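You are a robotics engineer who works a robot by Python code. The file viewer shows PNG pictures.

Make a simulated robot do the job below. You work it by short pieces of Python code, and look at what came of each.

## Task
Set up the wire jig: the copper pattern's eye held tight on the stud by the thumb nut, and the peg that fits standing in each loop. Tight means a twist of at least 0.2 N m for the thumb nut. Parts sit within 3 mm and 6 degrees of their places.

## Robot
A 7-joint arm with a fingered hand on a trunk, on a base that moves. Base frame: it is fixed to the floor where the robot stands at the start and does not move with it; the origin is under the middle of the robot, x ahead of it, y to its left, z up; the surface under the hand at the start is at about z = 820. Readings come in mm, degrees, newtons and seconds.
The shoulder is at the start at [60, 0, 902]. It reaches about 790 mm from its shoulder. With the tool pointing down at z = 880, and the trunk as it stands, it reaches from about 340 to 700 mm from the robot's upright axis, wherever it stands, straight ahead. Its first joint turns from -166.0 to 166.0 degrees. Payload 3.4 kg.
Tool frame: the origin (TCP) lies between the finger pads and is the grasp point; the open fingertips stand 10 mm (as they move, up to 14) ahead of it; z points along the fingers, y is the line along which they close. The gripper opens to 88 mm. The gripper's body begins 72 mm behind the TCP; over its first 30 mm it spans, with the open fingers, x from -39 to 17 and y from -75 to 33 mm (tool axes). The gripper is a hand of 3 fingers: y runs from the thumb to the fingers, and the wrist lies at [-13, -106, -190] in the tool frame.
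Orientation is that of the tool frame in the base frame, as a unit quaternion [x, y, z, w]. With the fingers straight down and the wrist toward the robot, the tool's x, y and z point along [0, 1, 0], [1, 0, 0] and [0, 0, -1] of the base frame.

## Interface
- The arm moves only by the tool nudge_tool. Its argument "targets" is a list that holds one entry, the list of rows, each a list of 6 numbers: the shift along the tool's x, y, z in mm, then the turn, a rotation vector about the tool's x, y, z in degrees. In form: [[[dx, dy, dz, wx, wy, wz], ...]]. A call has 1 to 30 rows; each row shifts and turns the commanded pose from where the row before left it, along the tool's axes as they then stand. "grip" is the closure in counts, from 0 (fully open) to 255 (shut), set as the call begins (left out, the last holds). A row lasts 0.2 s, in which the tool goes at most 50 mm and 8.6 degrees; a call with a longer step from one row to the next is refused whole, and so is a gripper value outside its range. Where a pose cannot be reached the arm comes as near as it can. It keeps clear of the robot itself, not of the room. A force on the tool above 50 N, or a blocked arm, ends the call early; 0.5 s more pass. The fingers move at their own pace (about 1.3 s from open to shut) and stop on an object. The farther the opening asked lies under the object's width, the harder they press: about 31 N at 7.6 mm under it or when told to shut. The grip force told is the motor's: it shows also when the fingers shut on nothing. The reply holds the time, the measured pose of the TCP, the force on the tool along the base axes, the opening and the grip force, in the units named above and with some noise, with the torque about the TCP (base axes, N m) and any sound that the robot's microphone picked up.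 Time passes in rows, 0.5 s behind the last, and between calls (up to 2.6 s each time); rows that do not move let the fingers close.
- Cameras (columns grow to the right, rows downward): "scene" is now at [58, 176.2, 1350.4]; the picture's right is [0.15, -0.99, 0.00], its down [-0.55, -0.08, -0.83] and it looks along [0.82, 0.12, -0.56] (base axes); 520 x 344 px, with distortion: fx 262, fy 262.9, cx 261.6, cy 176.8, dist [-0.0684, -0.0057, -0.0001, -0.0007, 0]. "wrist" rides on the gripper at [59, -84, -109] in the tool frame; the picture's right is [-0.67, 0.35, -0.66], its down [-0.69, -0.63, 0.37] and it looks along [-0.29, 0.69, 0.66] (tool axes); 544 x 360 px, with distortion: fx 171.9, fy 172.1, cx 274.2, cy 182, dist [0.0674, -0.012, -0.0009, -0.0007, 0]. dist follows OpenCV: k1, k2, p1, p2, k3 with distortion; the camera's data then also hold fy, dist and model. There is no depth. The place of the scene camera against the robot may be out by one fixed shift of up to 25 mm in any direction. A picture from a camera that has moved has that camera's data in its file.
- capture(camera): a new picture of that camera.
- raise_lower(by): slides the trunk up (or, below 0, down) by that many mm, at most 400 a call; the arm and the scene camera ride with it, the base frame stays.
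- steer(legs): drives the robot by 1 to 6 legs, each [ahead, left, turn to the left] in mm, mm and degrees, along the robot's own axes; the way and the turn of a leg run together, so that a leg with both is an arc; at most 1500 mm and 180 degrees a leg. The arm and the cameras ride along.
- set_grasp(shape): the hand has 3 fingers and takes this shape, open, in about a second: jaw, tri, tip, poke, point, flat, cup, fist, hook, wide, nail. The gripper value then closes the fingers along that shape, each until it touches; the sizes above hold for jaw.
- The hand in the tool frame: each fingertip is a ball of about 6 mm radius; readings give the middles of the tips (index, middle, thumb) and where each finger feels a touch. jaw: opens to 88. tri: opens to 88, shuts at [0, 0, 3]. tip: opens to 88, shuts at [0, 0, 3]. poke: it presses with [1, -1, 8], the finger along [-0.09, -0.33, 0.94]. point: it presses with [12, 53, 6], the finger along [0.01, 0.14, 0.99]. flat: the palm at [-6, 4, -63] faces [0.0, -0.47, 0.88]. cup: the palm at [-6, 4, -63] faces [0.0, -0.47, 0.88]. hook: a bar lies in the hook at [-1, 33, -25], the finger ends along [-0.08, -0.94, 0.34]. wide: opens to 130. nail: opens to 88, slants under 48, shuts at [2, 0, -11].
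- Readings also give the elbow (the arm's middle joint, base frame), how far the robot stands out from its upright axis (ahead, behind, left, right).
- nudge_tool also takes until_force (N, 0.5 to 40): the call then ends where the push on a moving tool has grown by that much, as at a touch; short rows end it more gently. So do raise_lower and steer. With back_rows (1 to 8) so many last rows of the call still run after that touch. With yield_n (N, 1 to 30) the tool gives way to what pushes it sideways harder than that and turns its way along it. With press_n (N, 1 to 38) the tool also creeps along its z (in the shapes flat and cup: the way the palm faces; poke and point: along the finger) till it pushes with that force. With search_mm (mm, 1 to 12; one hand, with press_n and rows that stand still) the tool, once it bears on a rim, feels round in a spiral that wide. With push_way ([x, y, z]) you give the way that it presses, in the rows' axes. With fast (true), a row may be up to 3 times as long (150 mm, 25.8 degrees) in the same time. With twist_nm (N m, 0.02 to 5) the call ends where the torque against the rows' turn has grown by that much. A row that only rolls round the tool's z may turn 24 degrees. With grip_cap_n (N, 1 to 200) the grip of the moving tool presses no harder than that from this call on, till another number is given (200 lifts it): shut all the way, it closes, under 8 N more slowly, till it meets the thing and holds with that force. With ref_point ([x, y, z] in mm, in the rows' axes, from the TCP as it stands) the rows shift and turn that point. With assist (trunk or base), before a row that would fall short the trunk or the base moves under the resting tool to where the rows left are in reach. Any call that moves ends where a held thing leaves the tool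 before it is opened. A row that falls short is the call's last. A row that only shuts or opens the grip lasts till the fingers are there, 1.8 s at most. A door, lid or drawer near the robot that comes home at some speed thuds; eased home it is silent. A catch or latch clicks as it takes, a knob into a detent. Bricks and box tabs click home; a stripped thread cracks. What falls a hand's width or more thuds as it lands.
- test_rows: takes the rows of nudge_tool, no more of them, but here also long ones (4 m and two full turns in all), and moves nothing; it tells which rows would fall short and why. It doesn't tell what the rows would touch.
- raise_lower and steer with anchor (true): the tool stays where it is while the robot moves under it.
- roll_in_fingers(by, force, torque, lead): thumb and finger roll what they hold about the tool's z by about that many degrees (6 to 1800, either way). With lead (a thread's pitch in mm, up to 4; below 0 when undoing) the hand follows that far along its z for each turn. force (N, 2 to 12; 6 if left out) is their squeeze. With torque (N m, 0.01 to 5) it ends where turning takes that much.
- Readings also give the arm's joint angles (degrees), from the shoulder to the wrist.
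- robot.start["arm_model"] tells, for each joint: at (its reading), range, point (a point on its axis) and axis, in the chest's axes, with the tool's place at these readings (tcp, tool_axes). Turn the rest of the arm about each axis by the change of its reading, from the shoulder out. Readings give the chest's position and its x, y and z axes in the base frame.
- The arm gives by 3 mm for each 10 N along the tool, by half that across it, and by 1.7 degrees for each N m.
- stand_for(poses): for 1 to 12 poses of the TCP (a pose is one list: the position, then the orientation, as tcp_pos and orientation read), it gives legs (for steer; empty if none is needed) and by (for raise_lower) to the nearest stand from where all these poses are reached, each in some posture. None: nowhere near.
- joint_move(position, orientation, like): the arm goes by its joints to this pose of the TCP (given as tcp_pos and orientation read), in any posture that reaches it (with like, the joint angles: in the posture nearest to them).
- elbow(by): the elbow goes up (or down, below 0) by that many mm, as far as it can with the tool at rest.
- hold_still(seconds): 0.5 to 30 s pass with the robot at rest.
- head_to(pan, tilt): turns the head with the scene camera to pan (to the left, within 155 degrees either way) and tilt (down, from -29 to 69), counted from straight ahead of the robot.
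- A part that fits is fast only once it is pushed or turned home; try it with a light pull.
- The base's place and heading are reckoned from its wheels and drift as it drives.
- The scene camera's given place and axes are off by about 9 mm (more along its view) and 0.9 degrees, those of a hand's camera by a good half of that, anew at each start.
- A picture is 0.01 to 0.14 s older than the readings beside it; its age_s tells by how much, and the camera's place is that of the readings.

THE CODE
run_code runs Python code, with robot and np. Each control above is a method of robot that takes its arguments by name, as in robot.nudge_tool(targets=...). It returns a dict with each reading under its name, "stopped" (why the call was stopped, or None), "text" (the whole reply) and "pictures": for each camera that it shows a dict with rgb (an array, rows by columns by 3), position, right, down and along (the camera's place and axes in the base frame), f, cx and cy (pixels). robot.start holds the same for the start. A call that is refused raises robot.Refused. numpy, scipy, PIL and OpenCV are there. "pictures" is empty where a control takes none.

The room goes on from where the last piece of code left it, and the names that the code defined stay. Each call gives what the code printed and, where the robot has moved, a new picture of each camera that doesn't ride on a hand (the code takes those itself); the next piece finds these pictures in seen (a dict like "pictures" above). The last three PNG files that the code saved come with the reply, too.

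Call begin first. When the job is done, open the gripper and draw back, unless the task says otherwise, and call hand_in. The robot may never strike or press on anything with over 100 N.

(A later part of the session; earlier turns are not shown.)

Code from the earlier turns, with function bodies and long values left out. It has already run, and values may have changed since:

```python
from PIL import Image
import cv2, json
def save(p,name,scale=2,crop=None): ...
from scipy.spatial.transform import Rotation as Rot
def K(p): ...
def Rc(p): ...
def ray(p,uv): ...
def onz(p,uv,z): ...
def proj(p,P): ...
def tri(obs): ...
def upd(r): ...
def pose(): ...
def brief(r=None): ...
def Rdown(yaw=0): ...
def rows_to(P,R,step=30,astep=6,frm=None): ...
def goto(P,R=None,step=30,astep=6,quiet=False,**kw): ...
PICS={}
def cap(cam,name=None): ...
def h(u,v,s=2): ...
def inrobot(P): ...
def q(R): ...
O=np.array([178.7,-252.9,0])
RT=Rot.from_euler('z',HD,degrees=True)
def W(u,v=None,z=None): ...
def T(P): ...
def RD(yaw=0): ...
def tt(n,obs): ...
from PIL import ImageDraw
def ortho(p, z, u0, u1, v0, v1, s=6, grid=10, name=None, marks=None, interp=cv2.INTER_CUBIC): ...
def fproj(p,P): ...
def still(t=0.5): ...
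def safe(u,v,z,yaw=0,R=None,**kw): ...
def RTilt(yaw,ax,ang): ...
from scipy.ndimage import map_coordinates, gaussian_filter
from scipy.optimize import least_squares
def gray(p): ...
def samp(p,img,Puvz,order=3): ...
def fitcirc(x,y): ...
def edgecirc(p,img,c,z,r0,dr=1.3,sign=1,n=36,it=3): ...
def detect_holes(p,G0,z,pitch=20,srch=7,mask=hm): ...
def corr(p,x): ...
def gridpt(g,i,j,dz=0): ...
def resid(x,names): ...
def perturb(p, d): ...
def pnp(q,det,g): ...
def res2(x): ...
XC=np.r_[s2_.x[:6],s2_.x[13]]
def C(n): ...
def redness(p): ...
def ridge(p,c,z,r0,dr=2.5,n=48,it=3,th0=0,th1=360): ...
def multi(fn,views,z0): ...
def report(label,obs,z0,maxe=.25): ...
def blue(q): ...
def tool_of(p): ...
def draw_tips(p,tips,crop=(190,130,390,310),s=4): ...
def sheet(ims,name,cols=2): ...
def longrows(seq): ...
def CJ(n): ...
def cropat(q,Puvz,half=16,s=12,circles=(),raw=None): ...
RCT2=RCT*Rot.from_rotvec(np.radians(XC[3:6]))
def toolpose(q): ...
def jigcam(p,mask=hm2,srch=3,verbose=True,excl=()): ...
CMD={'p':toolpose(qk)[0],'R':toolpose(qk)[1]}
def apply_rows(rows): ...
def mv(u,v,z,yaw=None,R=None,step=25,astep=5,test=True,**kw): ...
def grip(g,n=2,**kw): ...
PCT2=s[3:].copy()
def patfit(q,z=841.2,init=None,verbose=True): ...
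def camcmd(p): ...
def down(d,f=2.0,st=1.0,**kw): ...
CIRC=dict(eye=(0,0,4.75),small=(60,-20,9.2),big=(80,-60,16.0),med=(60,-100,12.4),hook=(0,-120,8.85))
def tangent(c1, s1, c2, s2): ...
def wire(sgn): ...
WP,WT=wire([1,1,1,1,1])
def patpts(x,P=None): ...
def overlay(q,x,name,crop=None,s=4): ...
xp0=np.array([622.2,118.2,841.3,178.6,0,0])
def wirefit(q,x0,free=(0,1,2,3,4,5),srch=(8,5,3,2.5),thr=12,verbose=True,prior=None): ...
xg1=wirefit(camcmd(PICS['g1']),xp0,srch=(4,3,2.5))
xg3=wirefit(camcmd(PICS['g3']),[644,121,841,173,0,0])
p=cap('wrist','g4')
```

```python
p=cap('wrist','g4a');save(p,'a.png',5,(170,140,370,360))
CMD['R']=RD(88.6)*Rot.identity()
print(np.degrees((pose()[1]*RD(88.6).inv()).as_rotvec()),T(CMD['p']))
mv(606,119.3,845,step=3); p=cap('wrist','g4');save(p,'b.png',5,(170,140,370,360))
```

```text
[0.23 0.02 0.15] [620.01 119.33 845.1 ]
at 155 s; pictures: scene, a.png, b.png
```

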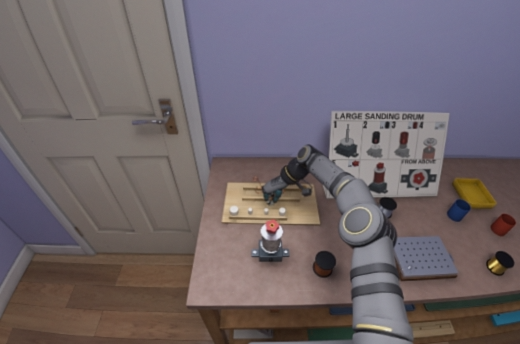

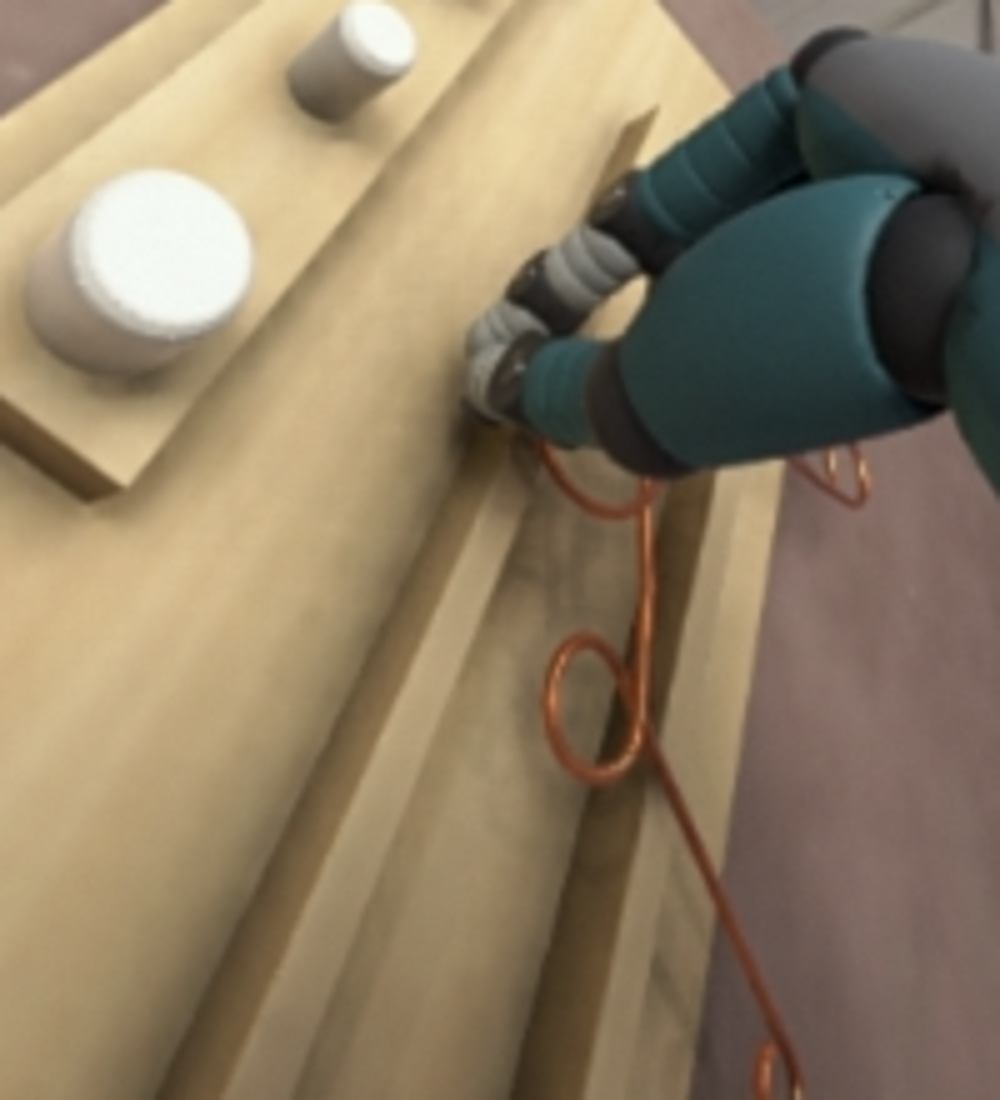

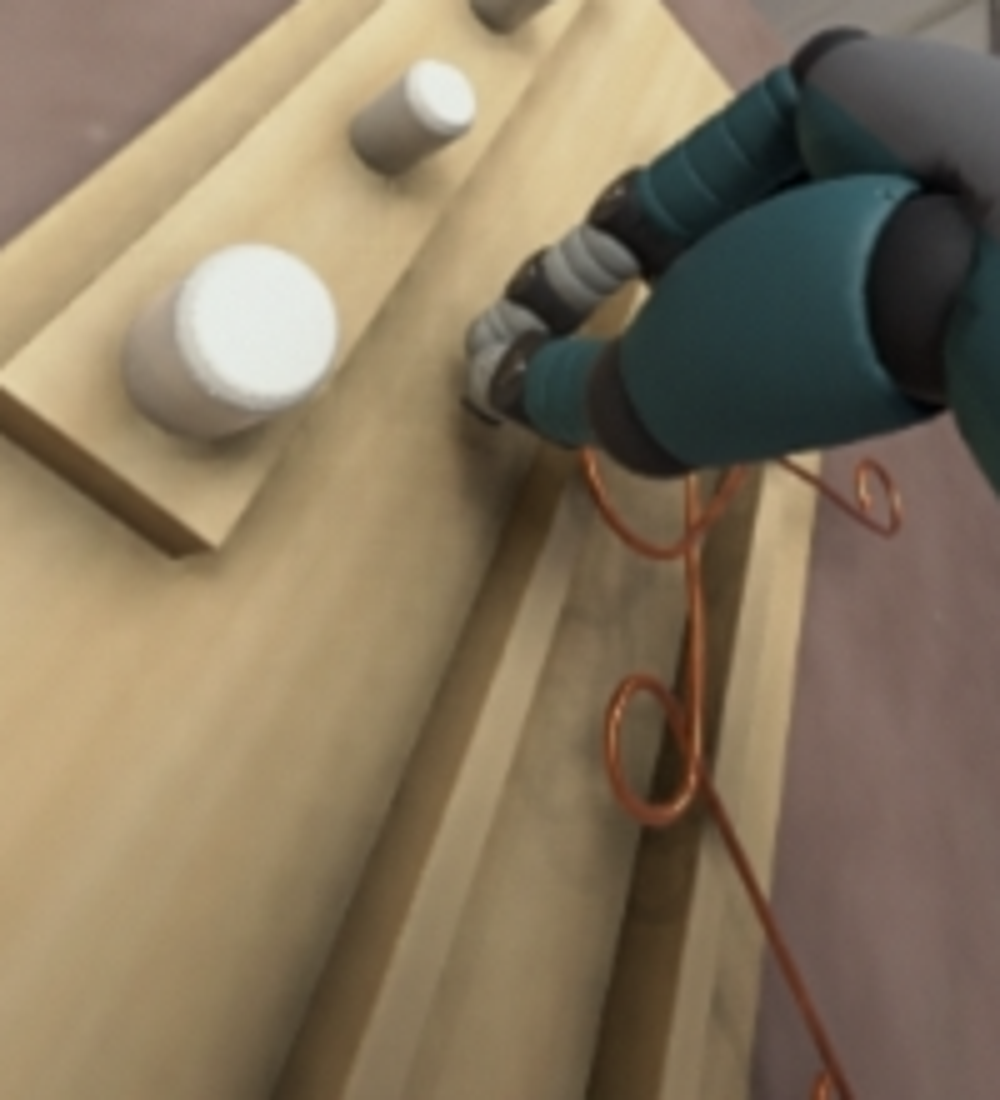

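```python
mv(606,119.3,890,step=8)
grip(110)
mv(625,70,910,45); mv(690,60,910,0); still(); p=cap('wrist','g5')
xg5=wirefit(C(p),[645,121,843,173,0,0]);overlay(C(p),xg5,'a.png',s=4)
ortho(C(p),843,590,760,10,220,5,name='c.png');
mv(620,90,880,0); still(); p=cap('wrist','g6')
xg6=wirefit(C(p),xg5);overlay(C(p),xg6,'b.png',s=6);
```

```text
pattern [643.04 122.8  842.77 174.05   2.25  -1.82] n 208 of 263 med res 0.21 eye [716.39  54.83 842.58]
pattern [643.31 122.25 842.59 173.96   3.25  -1.31] n 174 of 263 med res 0.30 eye [716.57  54.21 844.16]
at 165 s; pictures: scene, a.png, c.png, b.png
```

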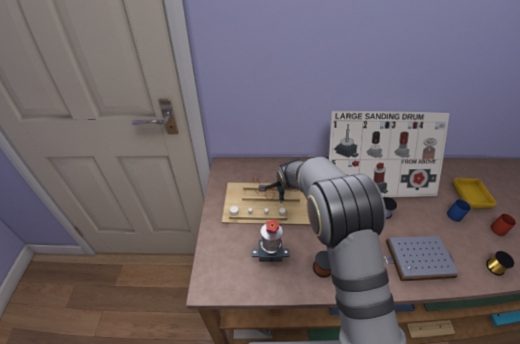

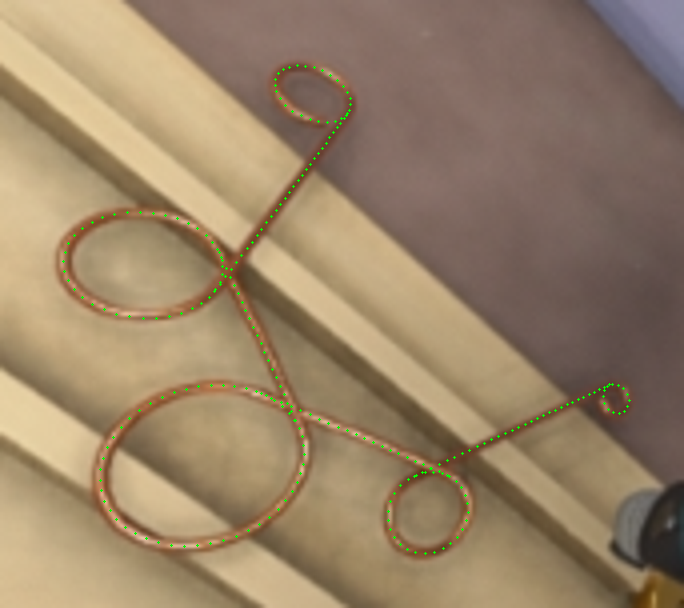

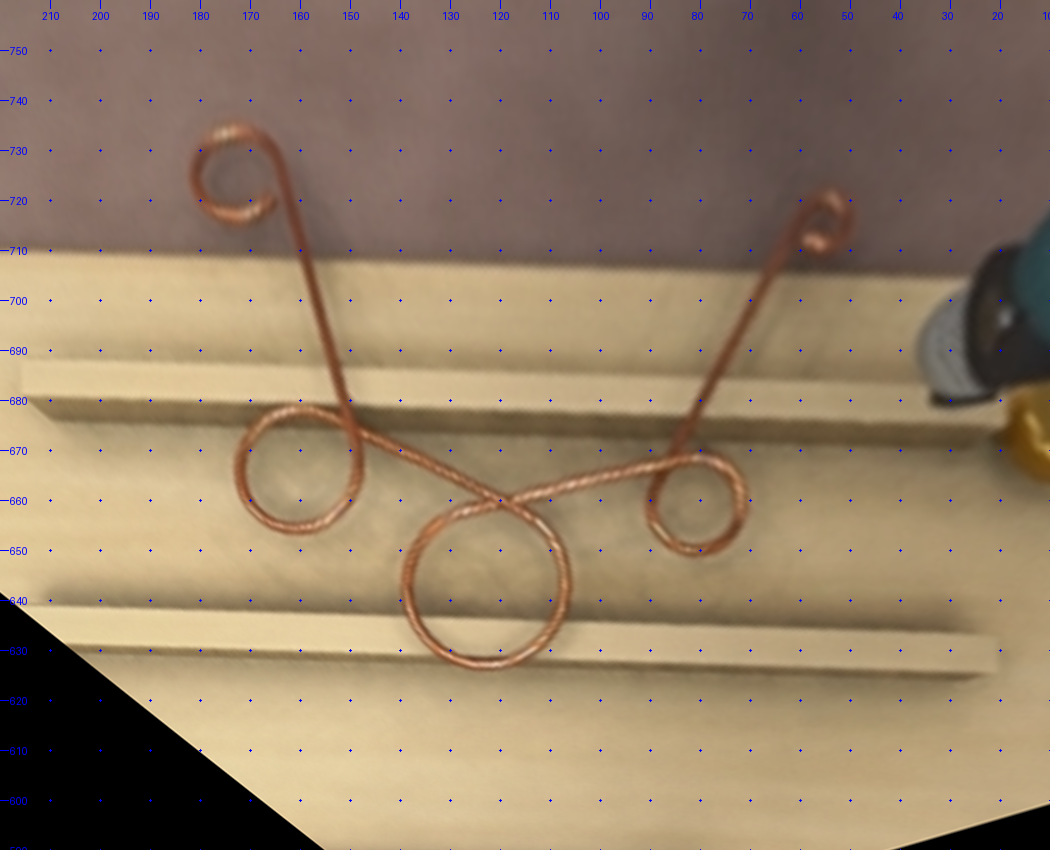

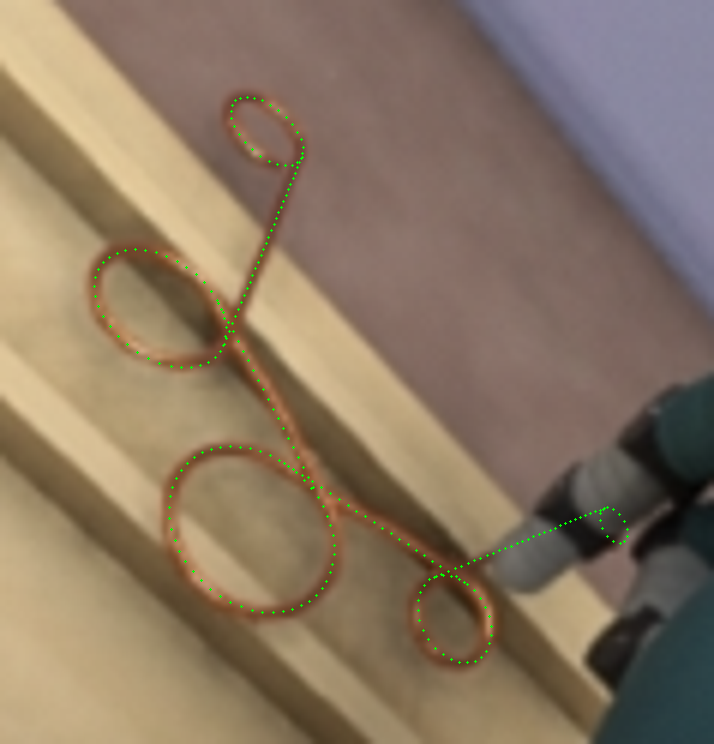

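```python
mv(600,70,960,0); mv(480,-60,1000,0)
r=upd(robot.set_grasp(shape='nail')); print(r['fingertips'],r['grip_width'])
NAIL={}
for g in [0,90,115,135,155,175,195,215,235]:
    r=grip(g,3); NAIL[g]=(r['grip_width'],r['fingertips']); print(g,r['grip_width'],r['fingertips'],r['gripper_force'])
    p=cap('wrist','nail%d'%g)
sheet([draw_tips(PICS['nail%d'%g],NAIL[g][1],crop=(220,160,340,280),s=6) for g in [115,155,195,235]],'a.png')
grip(120)
for yaw in [-140,-155,-170,-180]:
    seq=[(W(445,-321,980),RD(-90)),(W(445,-321,900),RD(yaw)),(W(445,-321,853),RD(yaw))]
    print(yaw,robot.test_rows(targets=[longrows(seq)])['text'].splitlines()[0])
```

```text
[[1.2, 49.0, 2.4], [-6.9, -3.3, -38.5], [-0.4, -49.7, 0.9]] 83.1
0 83.2 [[1.2, 49.0, 2.4], [-6.9, -3.3, -38.5], [-0.4, -49.7, 0.9]] 0.2
90 57.2 [[0.1, 33.9, -6.1], [-6.6, -3.7, -40.4], [0.2, -34.5, -6.5]] 0.1
115 48.6 [[0.4, 29.7, -10.0], [-6.6, -3.7, -40.4], [0.6, -30.3, -10.7]] 0.1
135 41.0 [[0.0, 26.5, -9.7], [-7.7, -2.8, -38.9], [0.4, -27.0, -11.6]] 0.0
155 34.9 [[0.6, 22.9, -10.4], [-7.5, -3.1, -38.4], [1.9, -23.9, -12.4]] 0.0
175 28.5 [[0.2, 19.7, -10.6], [-7.5, -3.1, -38.4], [0.2, -20.7, -12.0]] 0.0
195 20.8 [[1.5, 17.0, -9.6], [-7.5, -3.1, -38.4], [1.2, -17.9, -12.0]] 0.2
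215 13.1 [[2.1, 12.5, -9.8], [-7.5, -3.1, -38.4], [2.6, -13.9, -11.3]] 0.0
235 7.7 [[2.6, 9.5, -11.8], [-7.7, -3.0, -39.9], [2.0, -10.4, -10.8]] 0.0
-140 every row is in reach
-155 every row is in reach
-170 every row is in reach
-180 would fall short: row 5, 6 (row 5: the arm is stretched; short by 3.0 mm and 3.0 degrees; no clear posture reaches the last pose from here; it does with the base 100.0 mm ahead and 0.0 to the left; it does with the tool turned by [-8.0, -13.0, 0.0] degrees about the base axes; with assist the robot looks for a place from which the rows are in reach)
at 183 s; pictures: scene, a.png
```

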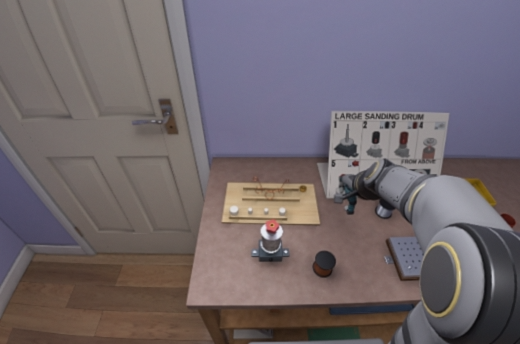

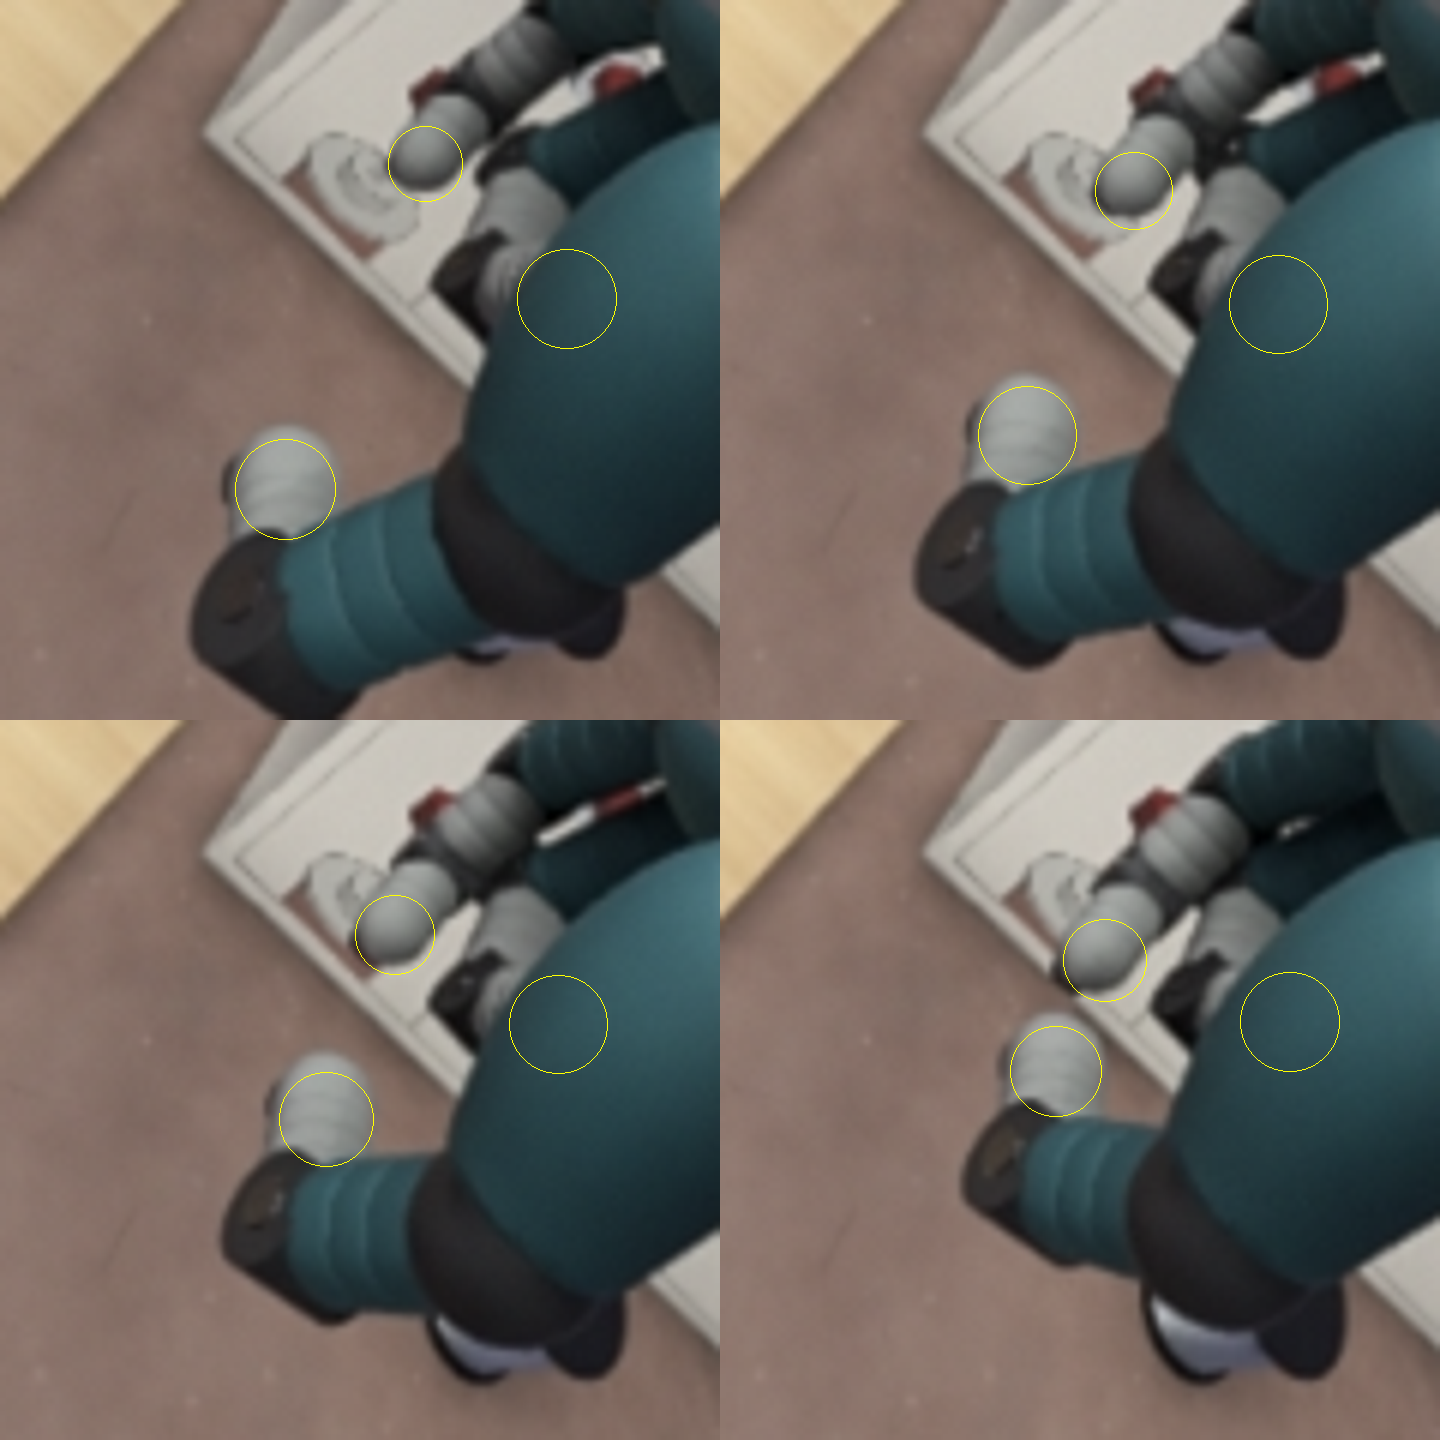

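```python
mv(450,-260,960,-40); mv(430,-330,900,-100); grip(165); mv(415,-332,858,-116.6)
r=still(); p=cap('wrist'); 
hm3=np.zeros((360,544),np.uint8)
cv2.fillPoly(hm3,[np.array([(246,260),(250,225),(272,205),(275,185),(300,155),(330,140),(420,160),(544,150),(544,360),(420,360),(400,290),(355,238),(330,272),(275,283)])],1)
q2=jigcam(p,hm3);print(T(CMD['p']),np.degrees(RT.inv().apply((toolpose(q2)[1]*CMD['R'].inv()).as_rotvec())))
def sync(q2):
    CMD['p'],R=toolpose(q2)
sync(q2)
r=down(16,f=1.5);print(r['fingertips'])
r=still();print(r['mean force'],r.get('touch'),r['fingertips'],r['grip_width'])
p=cap('wrist','n1');q2=jigcam(p,hm3);save(p,'a.png',6,(210,160,370,330))
```

```text
holes 13 rms 0.067 true TCP [ 417.05 -332.59  854.95] minus read [-0.84 -1.93 -0.  ] rot [-0.07  0.12 -0.06]
[ 415. -332.  858.] [ 0.08 -0.26  0.18]
stop: stopped in row 16: the force on the tool changed by as much as was asked; the commanded pose now lies on the row's line, as far along as the tool got
T [ 419.16 -332.03  841.1 ] cmd [ 417.05 -332.59  840.95] F [-0.2, -0.3, 1.9] touch [[4.1, 18.8, -4.4], None, None]
[[1.0, 21.4, -10.9], [-6.9, -3.8, -38.9], [0.7, -21.8, -12.0]]
[-0.19, -0.75, 1.88] [[3.8, 18.6, -3.5], None, None] [[0.3, 21.1, -10.7], [-6.9, -3.8, -38.9], [0.7, -21.8, -12.0]] 31.5
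holes 12 rms 0.064 true TCP [ 417.01 -333.08  841.85] minus read [-0.61 -1.54  0.24] rot [-0.11  0.12  0.01]
at 197 s; pictures: scene, a.png
```

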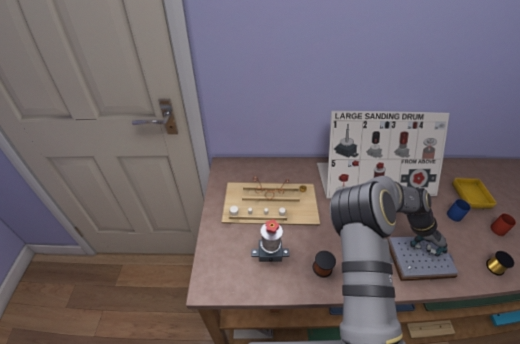

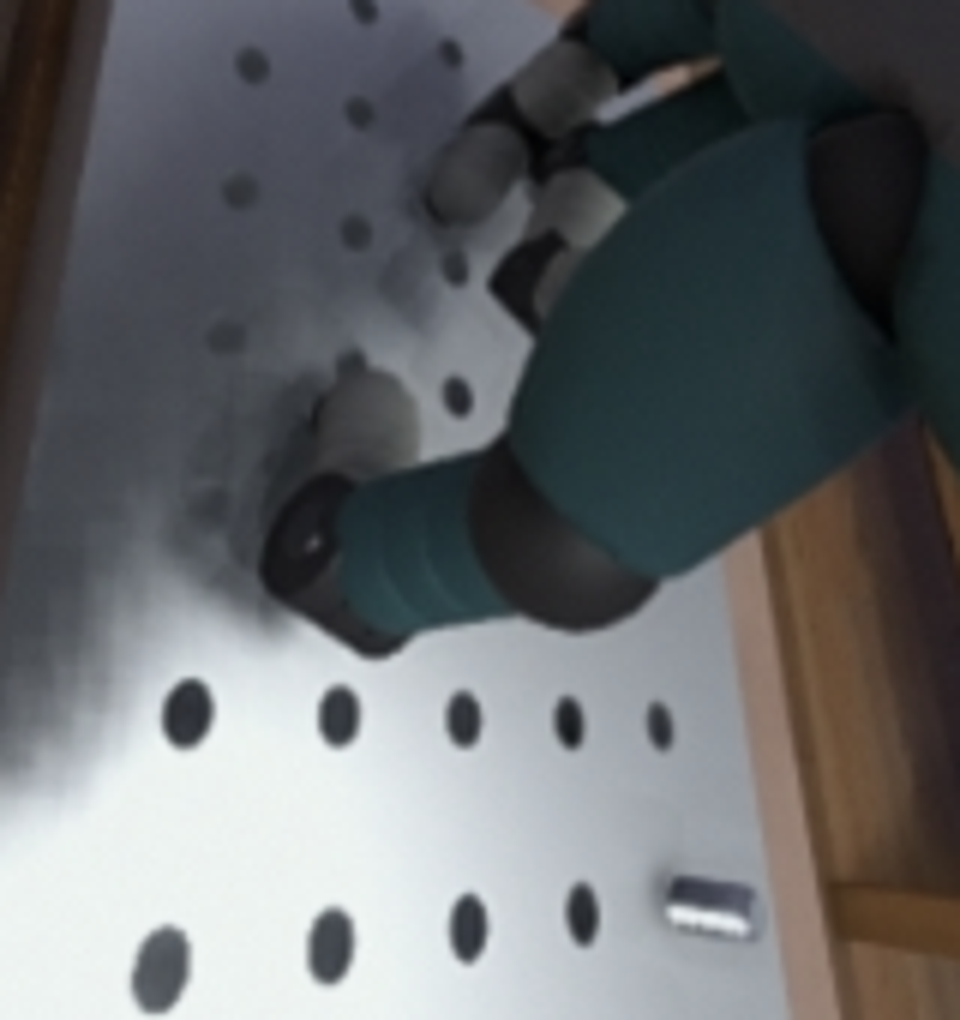

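```python
sync(q2)
R1=RD(-116.6)*Rot.from_euler('x',-5,degrees=True)
mv(417,-333,848,R=R1)
r=down(8,f=1.2,st=.5);print(r['fingertips'])
r=still();print(r['mean force'],r.get('touch'),r['fingertips'],r['grip_width'])
p=cap('wrist','n2');q2=jigcam(p,hm3);sync(q2)
R2=RD(-116.6)*Rot.from_euler('x',-2.5,degrees=True)
mv(417,-333,848,R=R2);grip(200);mv(417,-333,846,R=R2)
r=down(7,f=1.2,st=.5);print(r['fingertips'])
r=still();print(r['mean force'],r.get('touch'),r['fingertips'],r['grip_width'])
p=cap('wrist','n3');q2=jigcam(p,hm3);sync(q2);save(p,'a.png',8,(230,170,350,290))
mv(417,-333,850)
```

```text
stop: stopped in row 13: the force on the tool changed by as much as was asked; the commanded pose now lies on the row's line, as far along as the tool got
T [ 416.04 -331.79  842.6 ] cmd [ 416.79 -333.43  842.52] F [-0.5, -0.5, 0.2] touch [None, None, [1.5, -23.3, -5.1]]
[[1.3, 21.3, -10.1], [-6.9, -3.8, -38.9], [0.7, -21.8, -12.0]]
[0.29, 0.33, 1.45] [None, None, [0.2, -22.9, -5.0]] [[1.3, 21.3, -10.1], [-6.9, -3.8, -38.9], [0.7, -21.0, -11.0]] 30.7
holes 12 rms 0.059 true TCP [ 417.37 -332.92  842.84] minus read [-0.04 -2.08  0.48] rot [-0.03  0.06 -0.04]
stop: stopped in row 12: the force on the tool changed by as much as was asked; the commanded pose now lies on the row's line, as far along as the tool got
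T [ 417.75 -333.37  841.7 ] cmd [ 416.9 -333.2  841. ] F [-0.2, -1.1, 0.7] touch [None, None, [2.7, -15.9, -5.5]]
[[1.9, 16.2, -9.7], [-6.7, -3.0, -40.7], [2.2, -15.5, -11.9]]
[0.06, -0.24, 1.38] [None, None, [0.8, -15.4, -4.5]] [[1.9, 16.7, -9.9], [-6.7, -3.0, -40.7], [1.5, -16.1, -11.4]] 18.8
holes 11 rms 0.054 true TCP [ 416.71 -333.37  841.6 ] minus read [-0.28 -1.97  0.2 ] rot [-0.08  0.16  0.06]
at 208 s; pictures: scene, a.png
```

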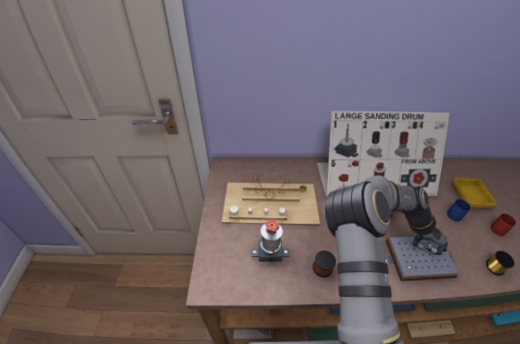

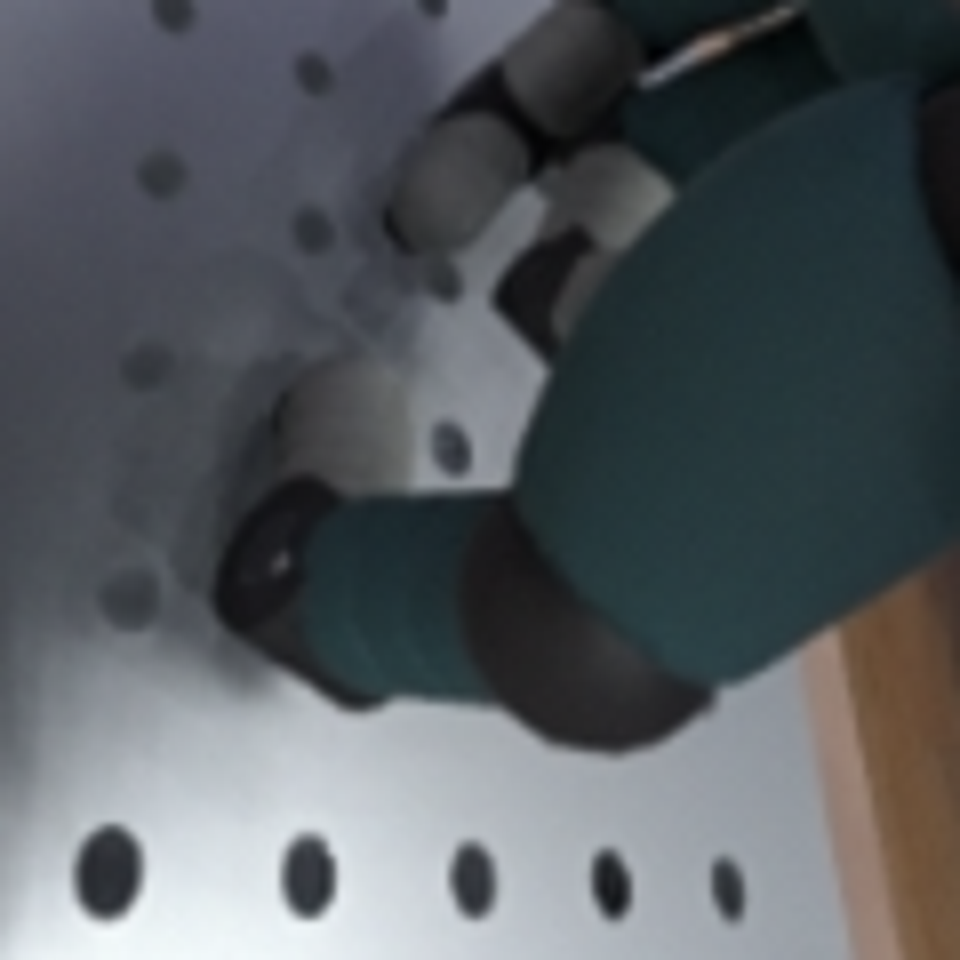

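```python
grip(165)
mv(430,-330,900,-100); mv(450,-260,970,-40); mv(500,-60,990,10); mv(590,110,930,58.7)
RG=RD(58.7)*Rot.from_euler('x',-1.2,degrees=True)
tp=np.array([634.0,188,0])-RT.inv().apply(RG.apply([1.5,19.5,0]));print(tp)
mv(tp[0],tp[1],885,R=RG);r=mv(tp[0],tp[1],853,R=RG);print(r['joint angles'])
r=still();p=cap('wrist','h0');print(T(r['tcp_pos']),T(toolpose(C(p))[0]),T(CMD['p']))
xh0=wirefit(camcmd(p),xg5);overlay(camcmd(p),xh0,'a.png',s=4)
ortho(camcmd(p),841,580,720,90,230,7,name='b.png',marks=[(634,188,1)]);
```

```text
[625.15 170.56  -0.41]
[6.0, 61.9, 24.5, 63.3, 17.3, 35.9, -69.3]
[623.12 171.4  856.6 ] [624.2  170.96 856.58] [625.15 170.56 853.  ]
pattern [652.88 120.52 832.77 170.8    2.79   5.75] n 103 of 263 med res 0.25 eye [721.77  48.86 843.7 ]
at 221 s; pictures: scene, a.png, b.png
```

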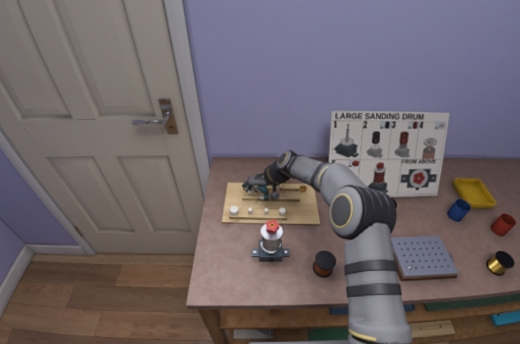

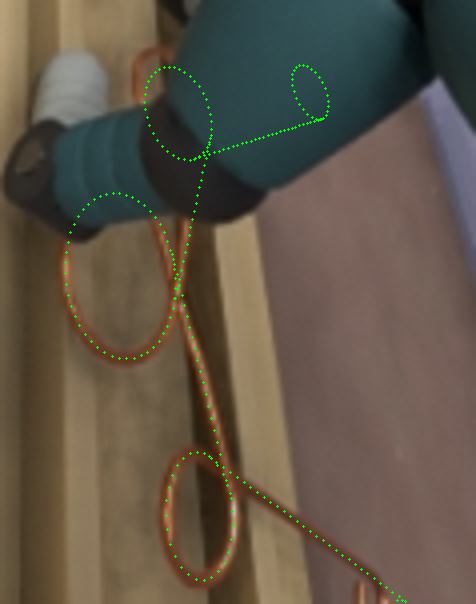

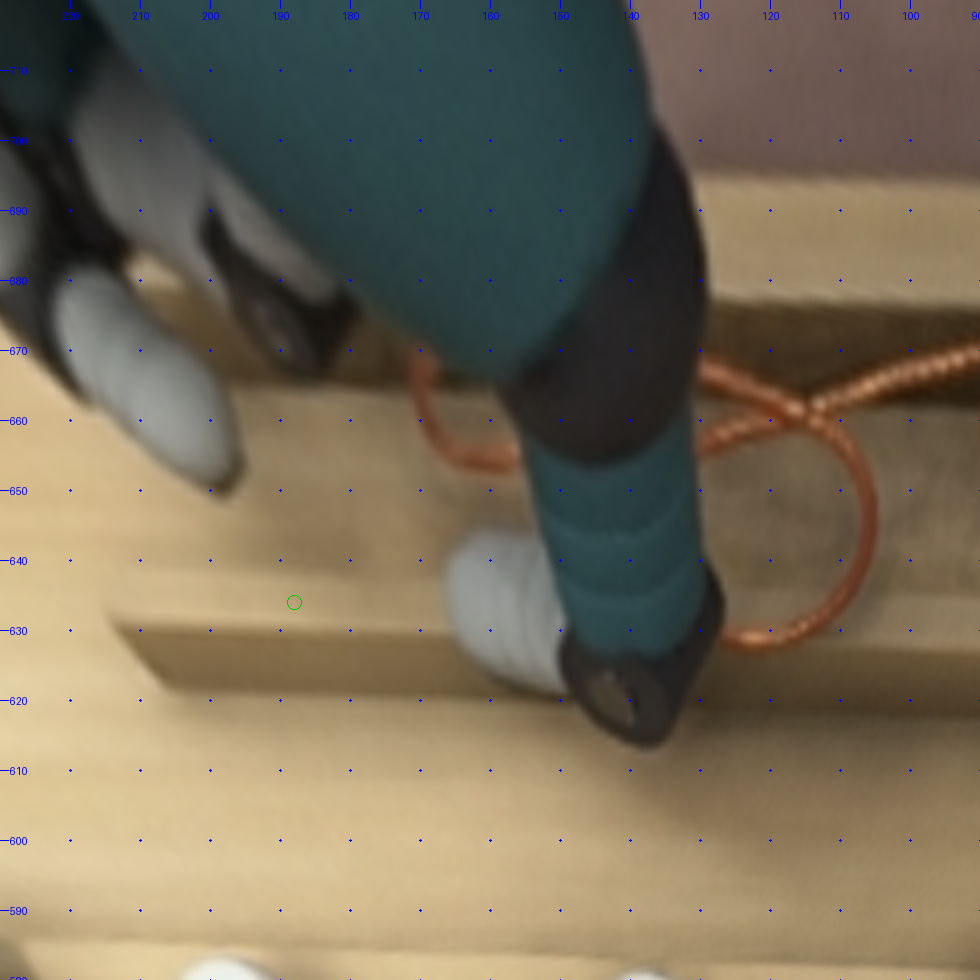

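```python
def toolray(uv):
    q=dict(PICS['n1']);q['f']=171.9*(1+XC[6]/100);q['fy']=172.1*(1+XC[6]/100);q['position']=PCT2;q['right'],q['down'],q['along']=RCT2.as_matrix().T
    return ray(q,uv)
def ontoolx(uv,x):
    o,d=toolray(uv);return o+d*(x-o[0])/d[0]
def ontoolz(uv,z):
    o,d=toolray(uv);return o+d*(z-o[2])/d[2]
cp=lambda a,b,x0=210,y0=160,s=6:(x0+(a+.5)/s-.5,y0+(b+.5)/s-.5)
print('thumb ball',ontoolx(cp(368,420),.7),'knuckle face',ontoolx(cp(305,537),7.7),'knuckle mid',ontoolx(cp(343,572),.7))
print('index ball',ontoolx(cp(465,188),.5),'index knuckle',ontoolx(cp(510,118),.5),ontoolx(cp(487,112),6))
def resync():
    r=still();p=cap('wrist');CMD['p']=(np.array(r['tcp_pos'])+toolpose(C(p))[0])/2;return p
resync();print(T(CMD['p']))
mv(625.15,170.56,846,R=RG)
r=down(12,f=1.2,st=.5);print(r['fingertips'])
r=still();print(r['mean force'],r.get('touch'),r['fingertips'],r['grip_width']);p=cap('wrist','h1');print(T(r['tcp_pos']),T(toolpose(C(p))[0]))
save(p,'a.png',6,(210,160,370,330))
```

```text
thumb ball [  0.7  -21.79 -11.08] knuckle face [  7.7  -43.36 -20.51] knuckle mid [  0.7  -42.69 -18.75]
index ball [ 0.5  22.62 -9.35] index knuckle [  0.5   37.89 -13.32] [  6.    32.12 -15.21]
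[623.65 171.18 856.64]
stop: stopped in row 19: the force on the tool changed by as much as was asked; the commanded pose now lies on the row's line, as far along as the tool got
T [624.67 171.48 838.2 ] cmd [625.24 170.71 837.5 ] F [-0.2, -0.4, -0.1] touch None
[[0.8, 22.4, -9.5], [-6.7, -3.0, -40.7], [1.3, -22.3, -11.7]]
[-0.34, 0.0, -0.16] None [[0.8, 22.4, -9.5], [-6.7, -3.0, -40.7], [1.3, -22.3, -11.7]] 31.1
[624.77 171.46 838.4 ] [627.42 169.79 838.18]
at 227 s; pictures: scene, a.png
```

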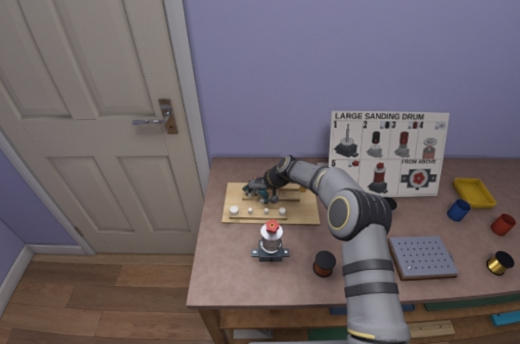

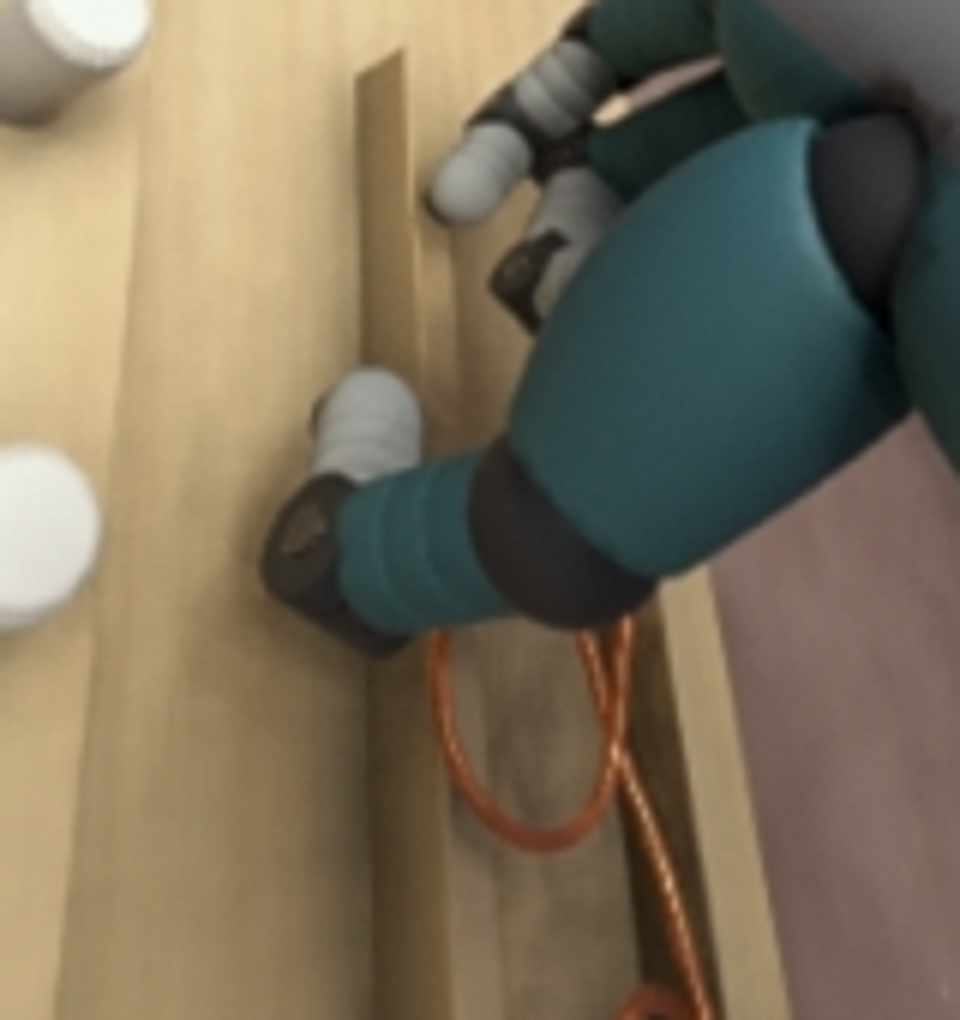

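```python
def creep(maxd,st=0.4):
    # steps down until a finger reports a touch
    d=0
    while d<maxd:
        rows=[[0,0,st,0,0,0]];r=upd(robot.nudge_tool(targets=[rows]));apply_rows(rows);d+=st
        if r.get('touch'): break
    print('went',round(d,2),'T',T(r['tcp_pos']),'cmd',T(CMD['p']),'F',r['force'],'touch',r.get('touch'))
    return r
CMD['p']=W(625.24,170.71,838.3)
r=creep(4)
r=still();print(r['mean force'],r.get('touch'),r['fingertips']);p=cap('wrist','h1');print(T(r['tcp_pos']),T(toolpose(C(p))[0]))
ZRAIL=T(CMD['p'])[2]
print('tip shape thumb knuckle',ontoolx(h(652,592,2.5),7.7),'index knuckle',ontoolx(h(718,465,2.5),0.5))
```

```text
went 0.4 T [624.84 171.34 838.2 ] cmd [625.24 170.72 837.9 ] F [-0.1, 1.4, 0.9] touch [[4.6, 18.7, -4.3], None, None]
[0.09, 0.33, 0.66] [[3.8, 19.4, -4.2], None, None] [[0.8, 22.4, -9.5], [-6.7, -3.0, -40.7], [1.3, -22.3, -11.7]]
[624.92 171.22 838.2 ] [627.58 169.53 837.94]
tip shape thumb knuckle [  7.7  -33.22 -13.81] index knuckle [ 0.5  32.56 -4.93]
at 228 s; pictures: scene
```

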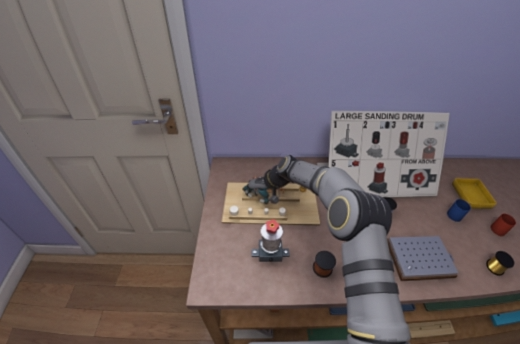

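```python
mv(625.24,170.72,856,R=RG,step=6)
def wirepath(CI,ds=1.5):
    ks=list(CI);tl=[tangent(CI[a],1,CI[b],1) for a,b in zip(ks[:-1],ks[1:])]
    pts=[];lab=[]
    def arc(c,a0,a1,name):
        n=int((a1-a0)*CIRC[name][2]/ds)
        for t in np.linspace(a0,a1,NN.setdefault(name,n),endpoint=False): pts.append([c[0]+c[2]*np.cos(t),c[1]+c[2]*np.sin(t)]);lab.append(name)
    ang=lambda c,p:np.arctan2(p[1]-c[1],p[0]-c[0])
    for i,k in enumerate(ks):
        c=CI[k]
        if i==0: a1=ang(c,tl[0][0]);a0=a1-np.radians(290)
        elif i==4: a0=ang(c,tl[3][1]);a1=a0+np.radians(300)
        else:
            a0=ang(c,tl[i-1][1]);a1=ang(c,tl[i][0])
            while a1<a0+np.radians(180): a1+=2*np.pi
        arc(c,a0,a1,k)
        if i<4:
            p1,p2=tl[i];n=NN.setdefault('L%d'%i,int(np.linalg.norm(p2-p1)/ds))
            for t in np.linspace(0,1,n,endpoint=False): pts.append(p1+(p2-p1)*t);lab.append('L%d'%i)
    return np.array(pts),np.array(lab)
NN={}
P2,LAB=wirepath(CIRC);WP=np.c_[P2,np.zeros(len(P2))];WT=np.gradient(WP,axis=0);WT/=np.linalg.norm(WT,axis=1)[:,None]
def wireobs(q,x,sr=3,thr=14):
    a=np.asarray(q['rgb']).astype(float);img=gaussian_filter(a[...,0]-a[...,1],.5)
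    uv=fproj(q,O+RT.apply(patpts(x)));t=fproj(q,O+RT.apply(patpts(x,WP+.3*WT)))-uv
    t/=np.linalg.norm(t,axis=1)[:,None];n=np.c_[-t[:,1],t[:,0]]
    ss=np.linspace(-sr-2,sr+2,int(8*(sr+2))+1);P=uv[:,None]+ss[None,:,None]*n[:,None]
    I=map_coordinates(img,[P[...,1],P[...,0]],order=1,cval=0)
    inb=(uv[:,0]>5)&(uv[:,0]<539)&(uv[:,1]>5)&(uv[:,1]<355)
    k=np.where(np.abs(ss)[None]<=sr,I,-99).argmax(1);mx=I[np.arange(len(k)),k];off=np.zeros(len(k));ok=np.zeros(len(k),bool)
    for i in range(len(k)):
        b=max(I[i,:k[i]+1].min(),I[i,k[i]:].min())
        if mx[i]-b<thr or mx[i]<35 or not inb[i]: continue
        lv=(mx[i]+b)/2;j0=j1=k[i]
        while I[i,j0]>lv: j0-=1
        while I[i,j1]>lv: j1+=1
        off[i]=(np.interp(lv,[I[i,j0],I[i,j0+1]],[ss[j0],ss[j0+1]])+np.interp(lv,[I[i,j1],I[i,j1-1]],[ss[j1],ss[j1-1]]))/2;ok[i]=True
    return uv+off[:,None]*n,n,ok
VW=[(n,np.array([621.7,118.3,843.3,178.4,0,0])) for n in ['t1','t2','t3','t4','t5','t6','t7','t8','t10','g0','g1']]+[(n,np.array([643.2,122.5,843.3,174,0,0])) for n in ['g5','g6','h0','h1','g4']]
QS=[C(n) for n,_ in VW];XS=[wirefit(q,x,free=(0,1,2,3),srch=(6,4,3),verbose=False) for q,(_,x) in zip(QS,VW)]
NK=40;kn=np.linspace(0,len(WP)-1,NK);zk=np.zeros(NK);rad=np.array([c[2] for c in CIRC.values()])
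def model(zk,rad):
    CI={k:(c[0],c[1],r_) for (k,c),r_ in zip(CIRC.items(),rad)}
    return np.c_[wirepath(CI)[0],np.interp(np.arange(len(WP)),kn,zk)]
for it in range(3):
    OB=[wireobs(q,x) for q,x in zip(QS,XS)]
    def f(y):
        M=model(y[:NK],y[NK:NK+5]);out=[y[:NK]*.15,np.diff(y[:NK],2)*.5]
        for k,(q,(tg,n,ok)) in enumerate(zip(QS,OB)):
            x=y[NK+5+6*k:NK+11+6*k];out.append(((fproj(q,O+RT.apply(patpts(x,M)))-tg)*n).sum(1)[ok]);out.append(x[4:]*1.5);out.append([(x[2]-843.5)*.3])
        return np.concatenate(out)
    s=least_squares(f,np.r_[zk,rad,np.concatenate(XS)],loss='soft_l1',f_scale=.25,max_nfev=15)
    zk=s.x[:NK];rad=s.x[NK:NK+5];XS=list(s.x[NK+5:].reshape(-1,6));WP=model(zk,rad)
print(rad,np.median(np.abs(s.fun)))
for (n,_),x in zip(VW,XS): print(n,x)
im=Image.new('RGB',(900,700),'white');d=ImageDraw.Draw(im)
for i in range(0,len(WP)):
    x_,y_=80-WP[i,1]*6,640-WP[i,0]*6;d.ellipse([x_-2,y_-2,x_+2,y_+2],fill='red')
    if i%6==0: d.text((x_+4,y_),'%.1f'%WP[i,2],fill='black')
im.save('a.png')
```

```text
[ 4.78  8.83 15.86 12.33  8.81] 0.08449876334437778
t1 [621.4  117.76 843.33 178.19  -0.03   0.12]
t2 [621.81 118.13 843.64 178.31  -0.01   0.1 ]
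t3 [621.42 117.68 842.39 178.37  -0.03   0.04]
t4 [622.8  117.89 842.57 178.35  -0.11  -0.02]
t5 [621.75 119.33 844.26 178.25  -0.07   0.11]
t6 [621.11 119.4  842.78 178.3   -0.19   0.01]
t7 [621.57 118.88 844.41 178.31   0.07   0.28]
t8 [621.55 119.16 843.28 178.32  -0.24   0.04]
t10 [622.23 117.35 842.18 178.15   0.12   0.14]
g0 [623.89 118.04 843.81 178.22  -0.07  -0.04]
g1 [623.2  118.83 844.21 178.31  -0.27   0.23]
g5 [642.92 122.87 843.19 173.93   1.84  -1.74]
g6 [643.36 122.21 842.48 174.23   1.62  -1.83]
h0 [644.51 122.12 843.71 173.79   1.7   -1.37]
h1 [646.34 121.13 843.34 173.6    1.66  -0.57]
g4 [644.36 123.05 846.94 175.29   0.06  -2.45]
at 229 s; pictures: scene, a.png
```

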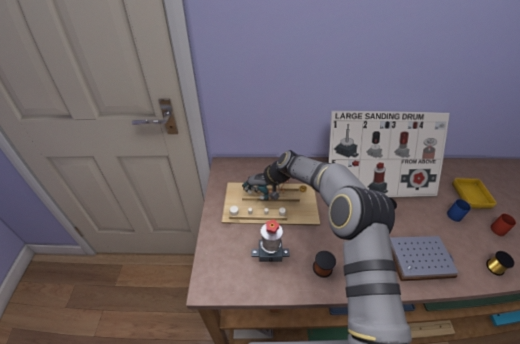

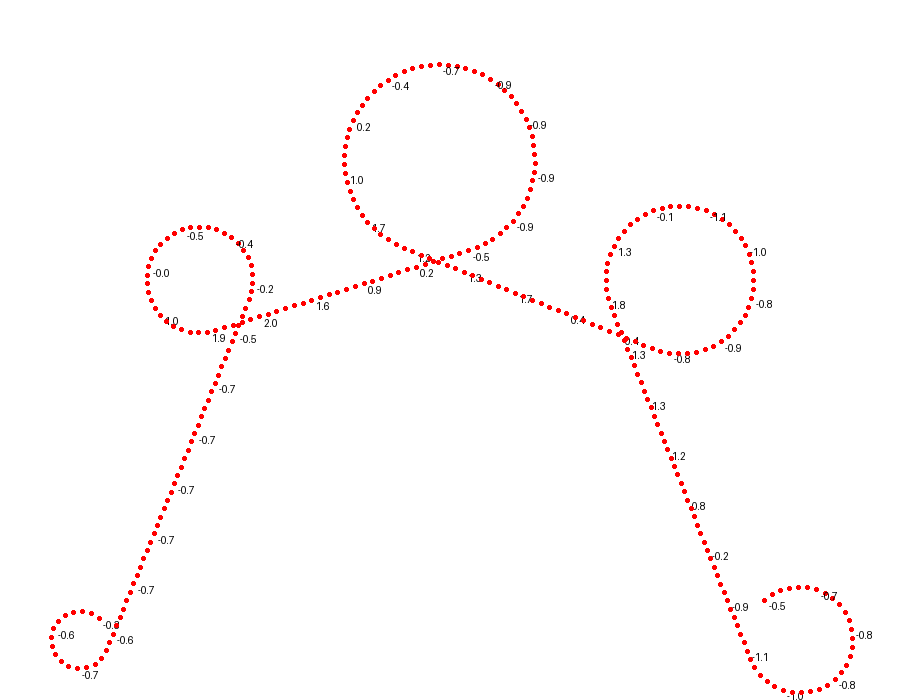

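```python
XP=np.array([643.6,122.5,843.8,174.0,1.72,-1.7])
def grasp_pose(x):
    b=patpts(x,[80,-60,0])[0];m=patpts(x,[60,-100,0])[0];d=(m-b)[:2];d/=np.linalg.norm(d)
    yaw=np.degrees(np.arctan2(d[1],d[0]));R=RD(yaw)*Rot.from_euler('x',-3,degrees=True)
    mid=b[:2]+24.1*d
    off=RT.inv().apply(R.apply([1.4,0,-7]))
    return mid-off[:2],yaw,R
grip(175)
c,yaw,RG=grasp_pose(XP);print(c,yaw)
mv(c[0],c[1],858,R=RG,step=10);still();p=cap('wrist','h2');x=wirefit(camcmd(p),XP,srch=(4,3,2.5));x=wirefit(camcmd(p),XP,free=(0,1,3),srch=(4,3,2.5))
r=mv(c[0],c[1],846,R=RG,step=5);r=still();p=cap('wrist','h3');print(T(r['tcp_pos']),T(toolpose(C(p))[0]),r['fingertips'],r['grip_width'])
wirefit(camcmd(p),XP,srch=(4,3,2.5));x=wirefit(camcmd(p),XP,free=(0,1,3),srch=(4,3,2.5));print(grasp_pose(x)[:2])
overlay(camcmd(p),x,'a.png',s=5);save(p,'b.png',6,(210,160,370,330))
```

```text
[657.94 142.37] 57.45002998770179
pattern [643.63 122.16 844.58 173.58   2.08  -1.9 ] n 175 of 325 med res 0.11 eye [716.41  53.58 844.1 ]
pattern [644.19 122.23 843.8  173.63   1.72  -1.7 ] n 177 of 325 med res 0.17 eye [717.03  53.71 843.23]
[657.61 143.35 844.9 ] [657.58 143.73 845.25] [[1.4, 19.8, -10.0], [-6.7, -3.0, -40.7], [1.0, -21.0, -12.2]] 28.2
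pattern [643.92 121.95 844.11 173.66   2.03  -1.97] n 133 of 325 med res 0.11 eye [716.8   53.48 843.48]
pattern [644.14 121.92 843.8  173.76   1.72  -1.7 ] n 133 of 325 med res 0.15 eye [717.14  53.57 843.23]
(array([658.57, 141.73]), np.float64(57.21082352524035))
at 235 s; pictures: scene, a.png, b.png
```

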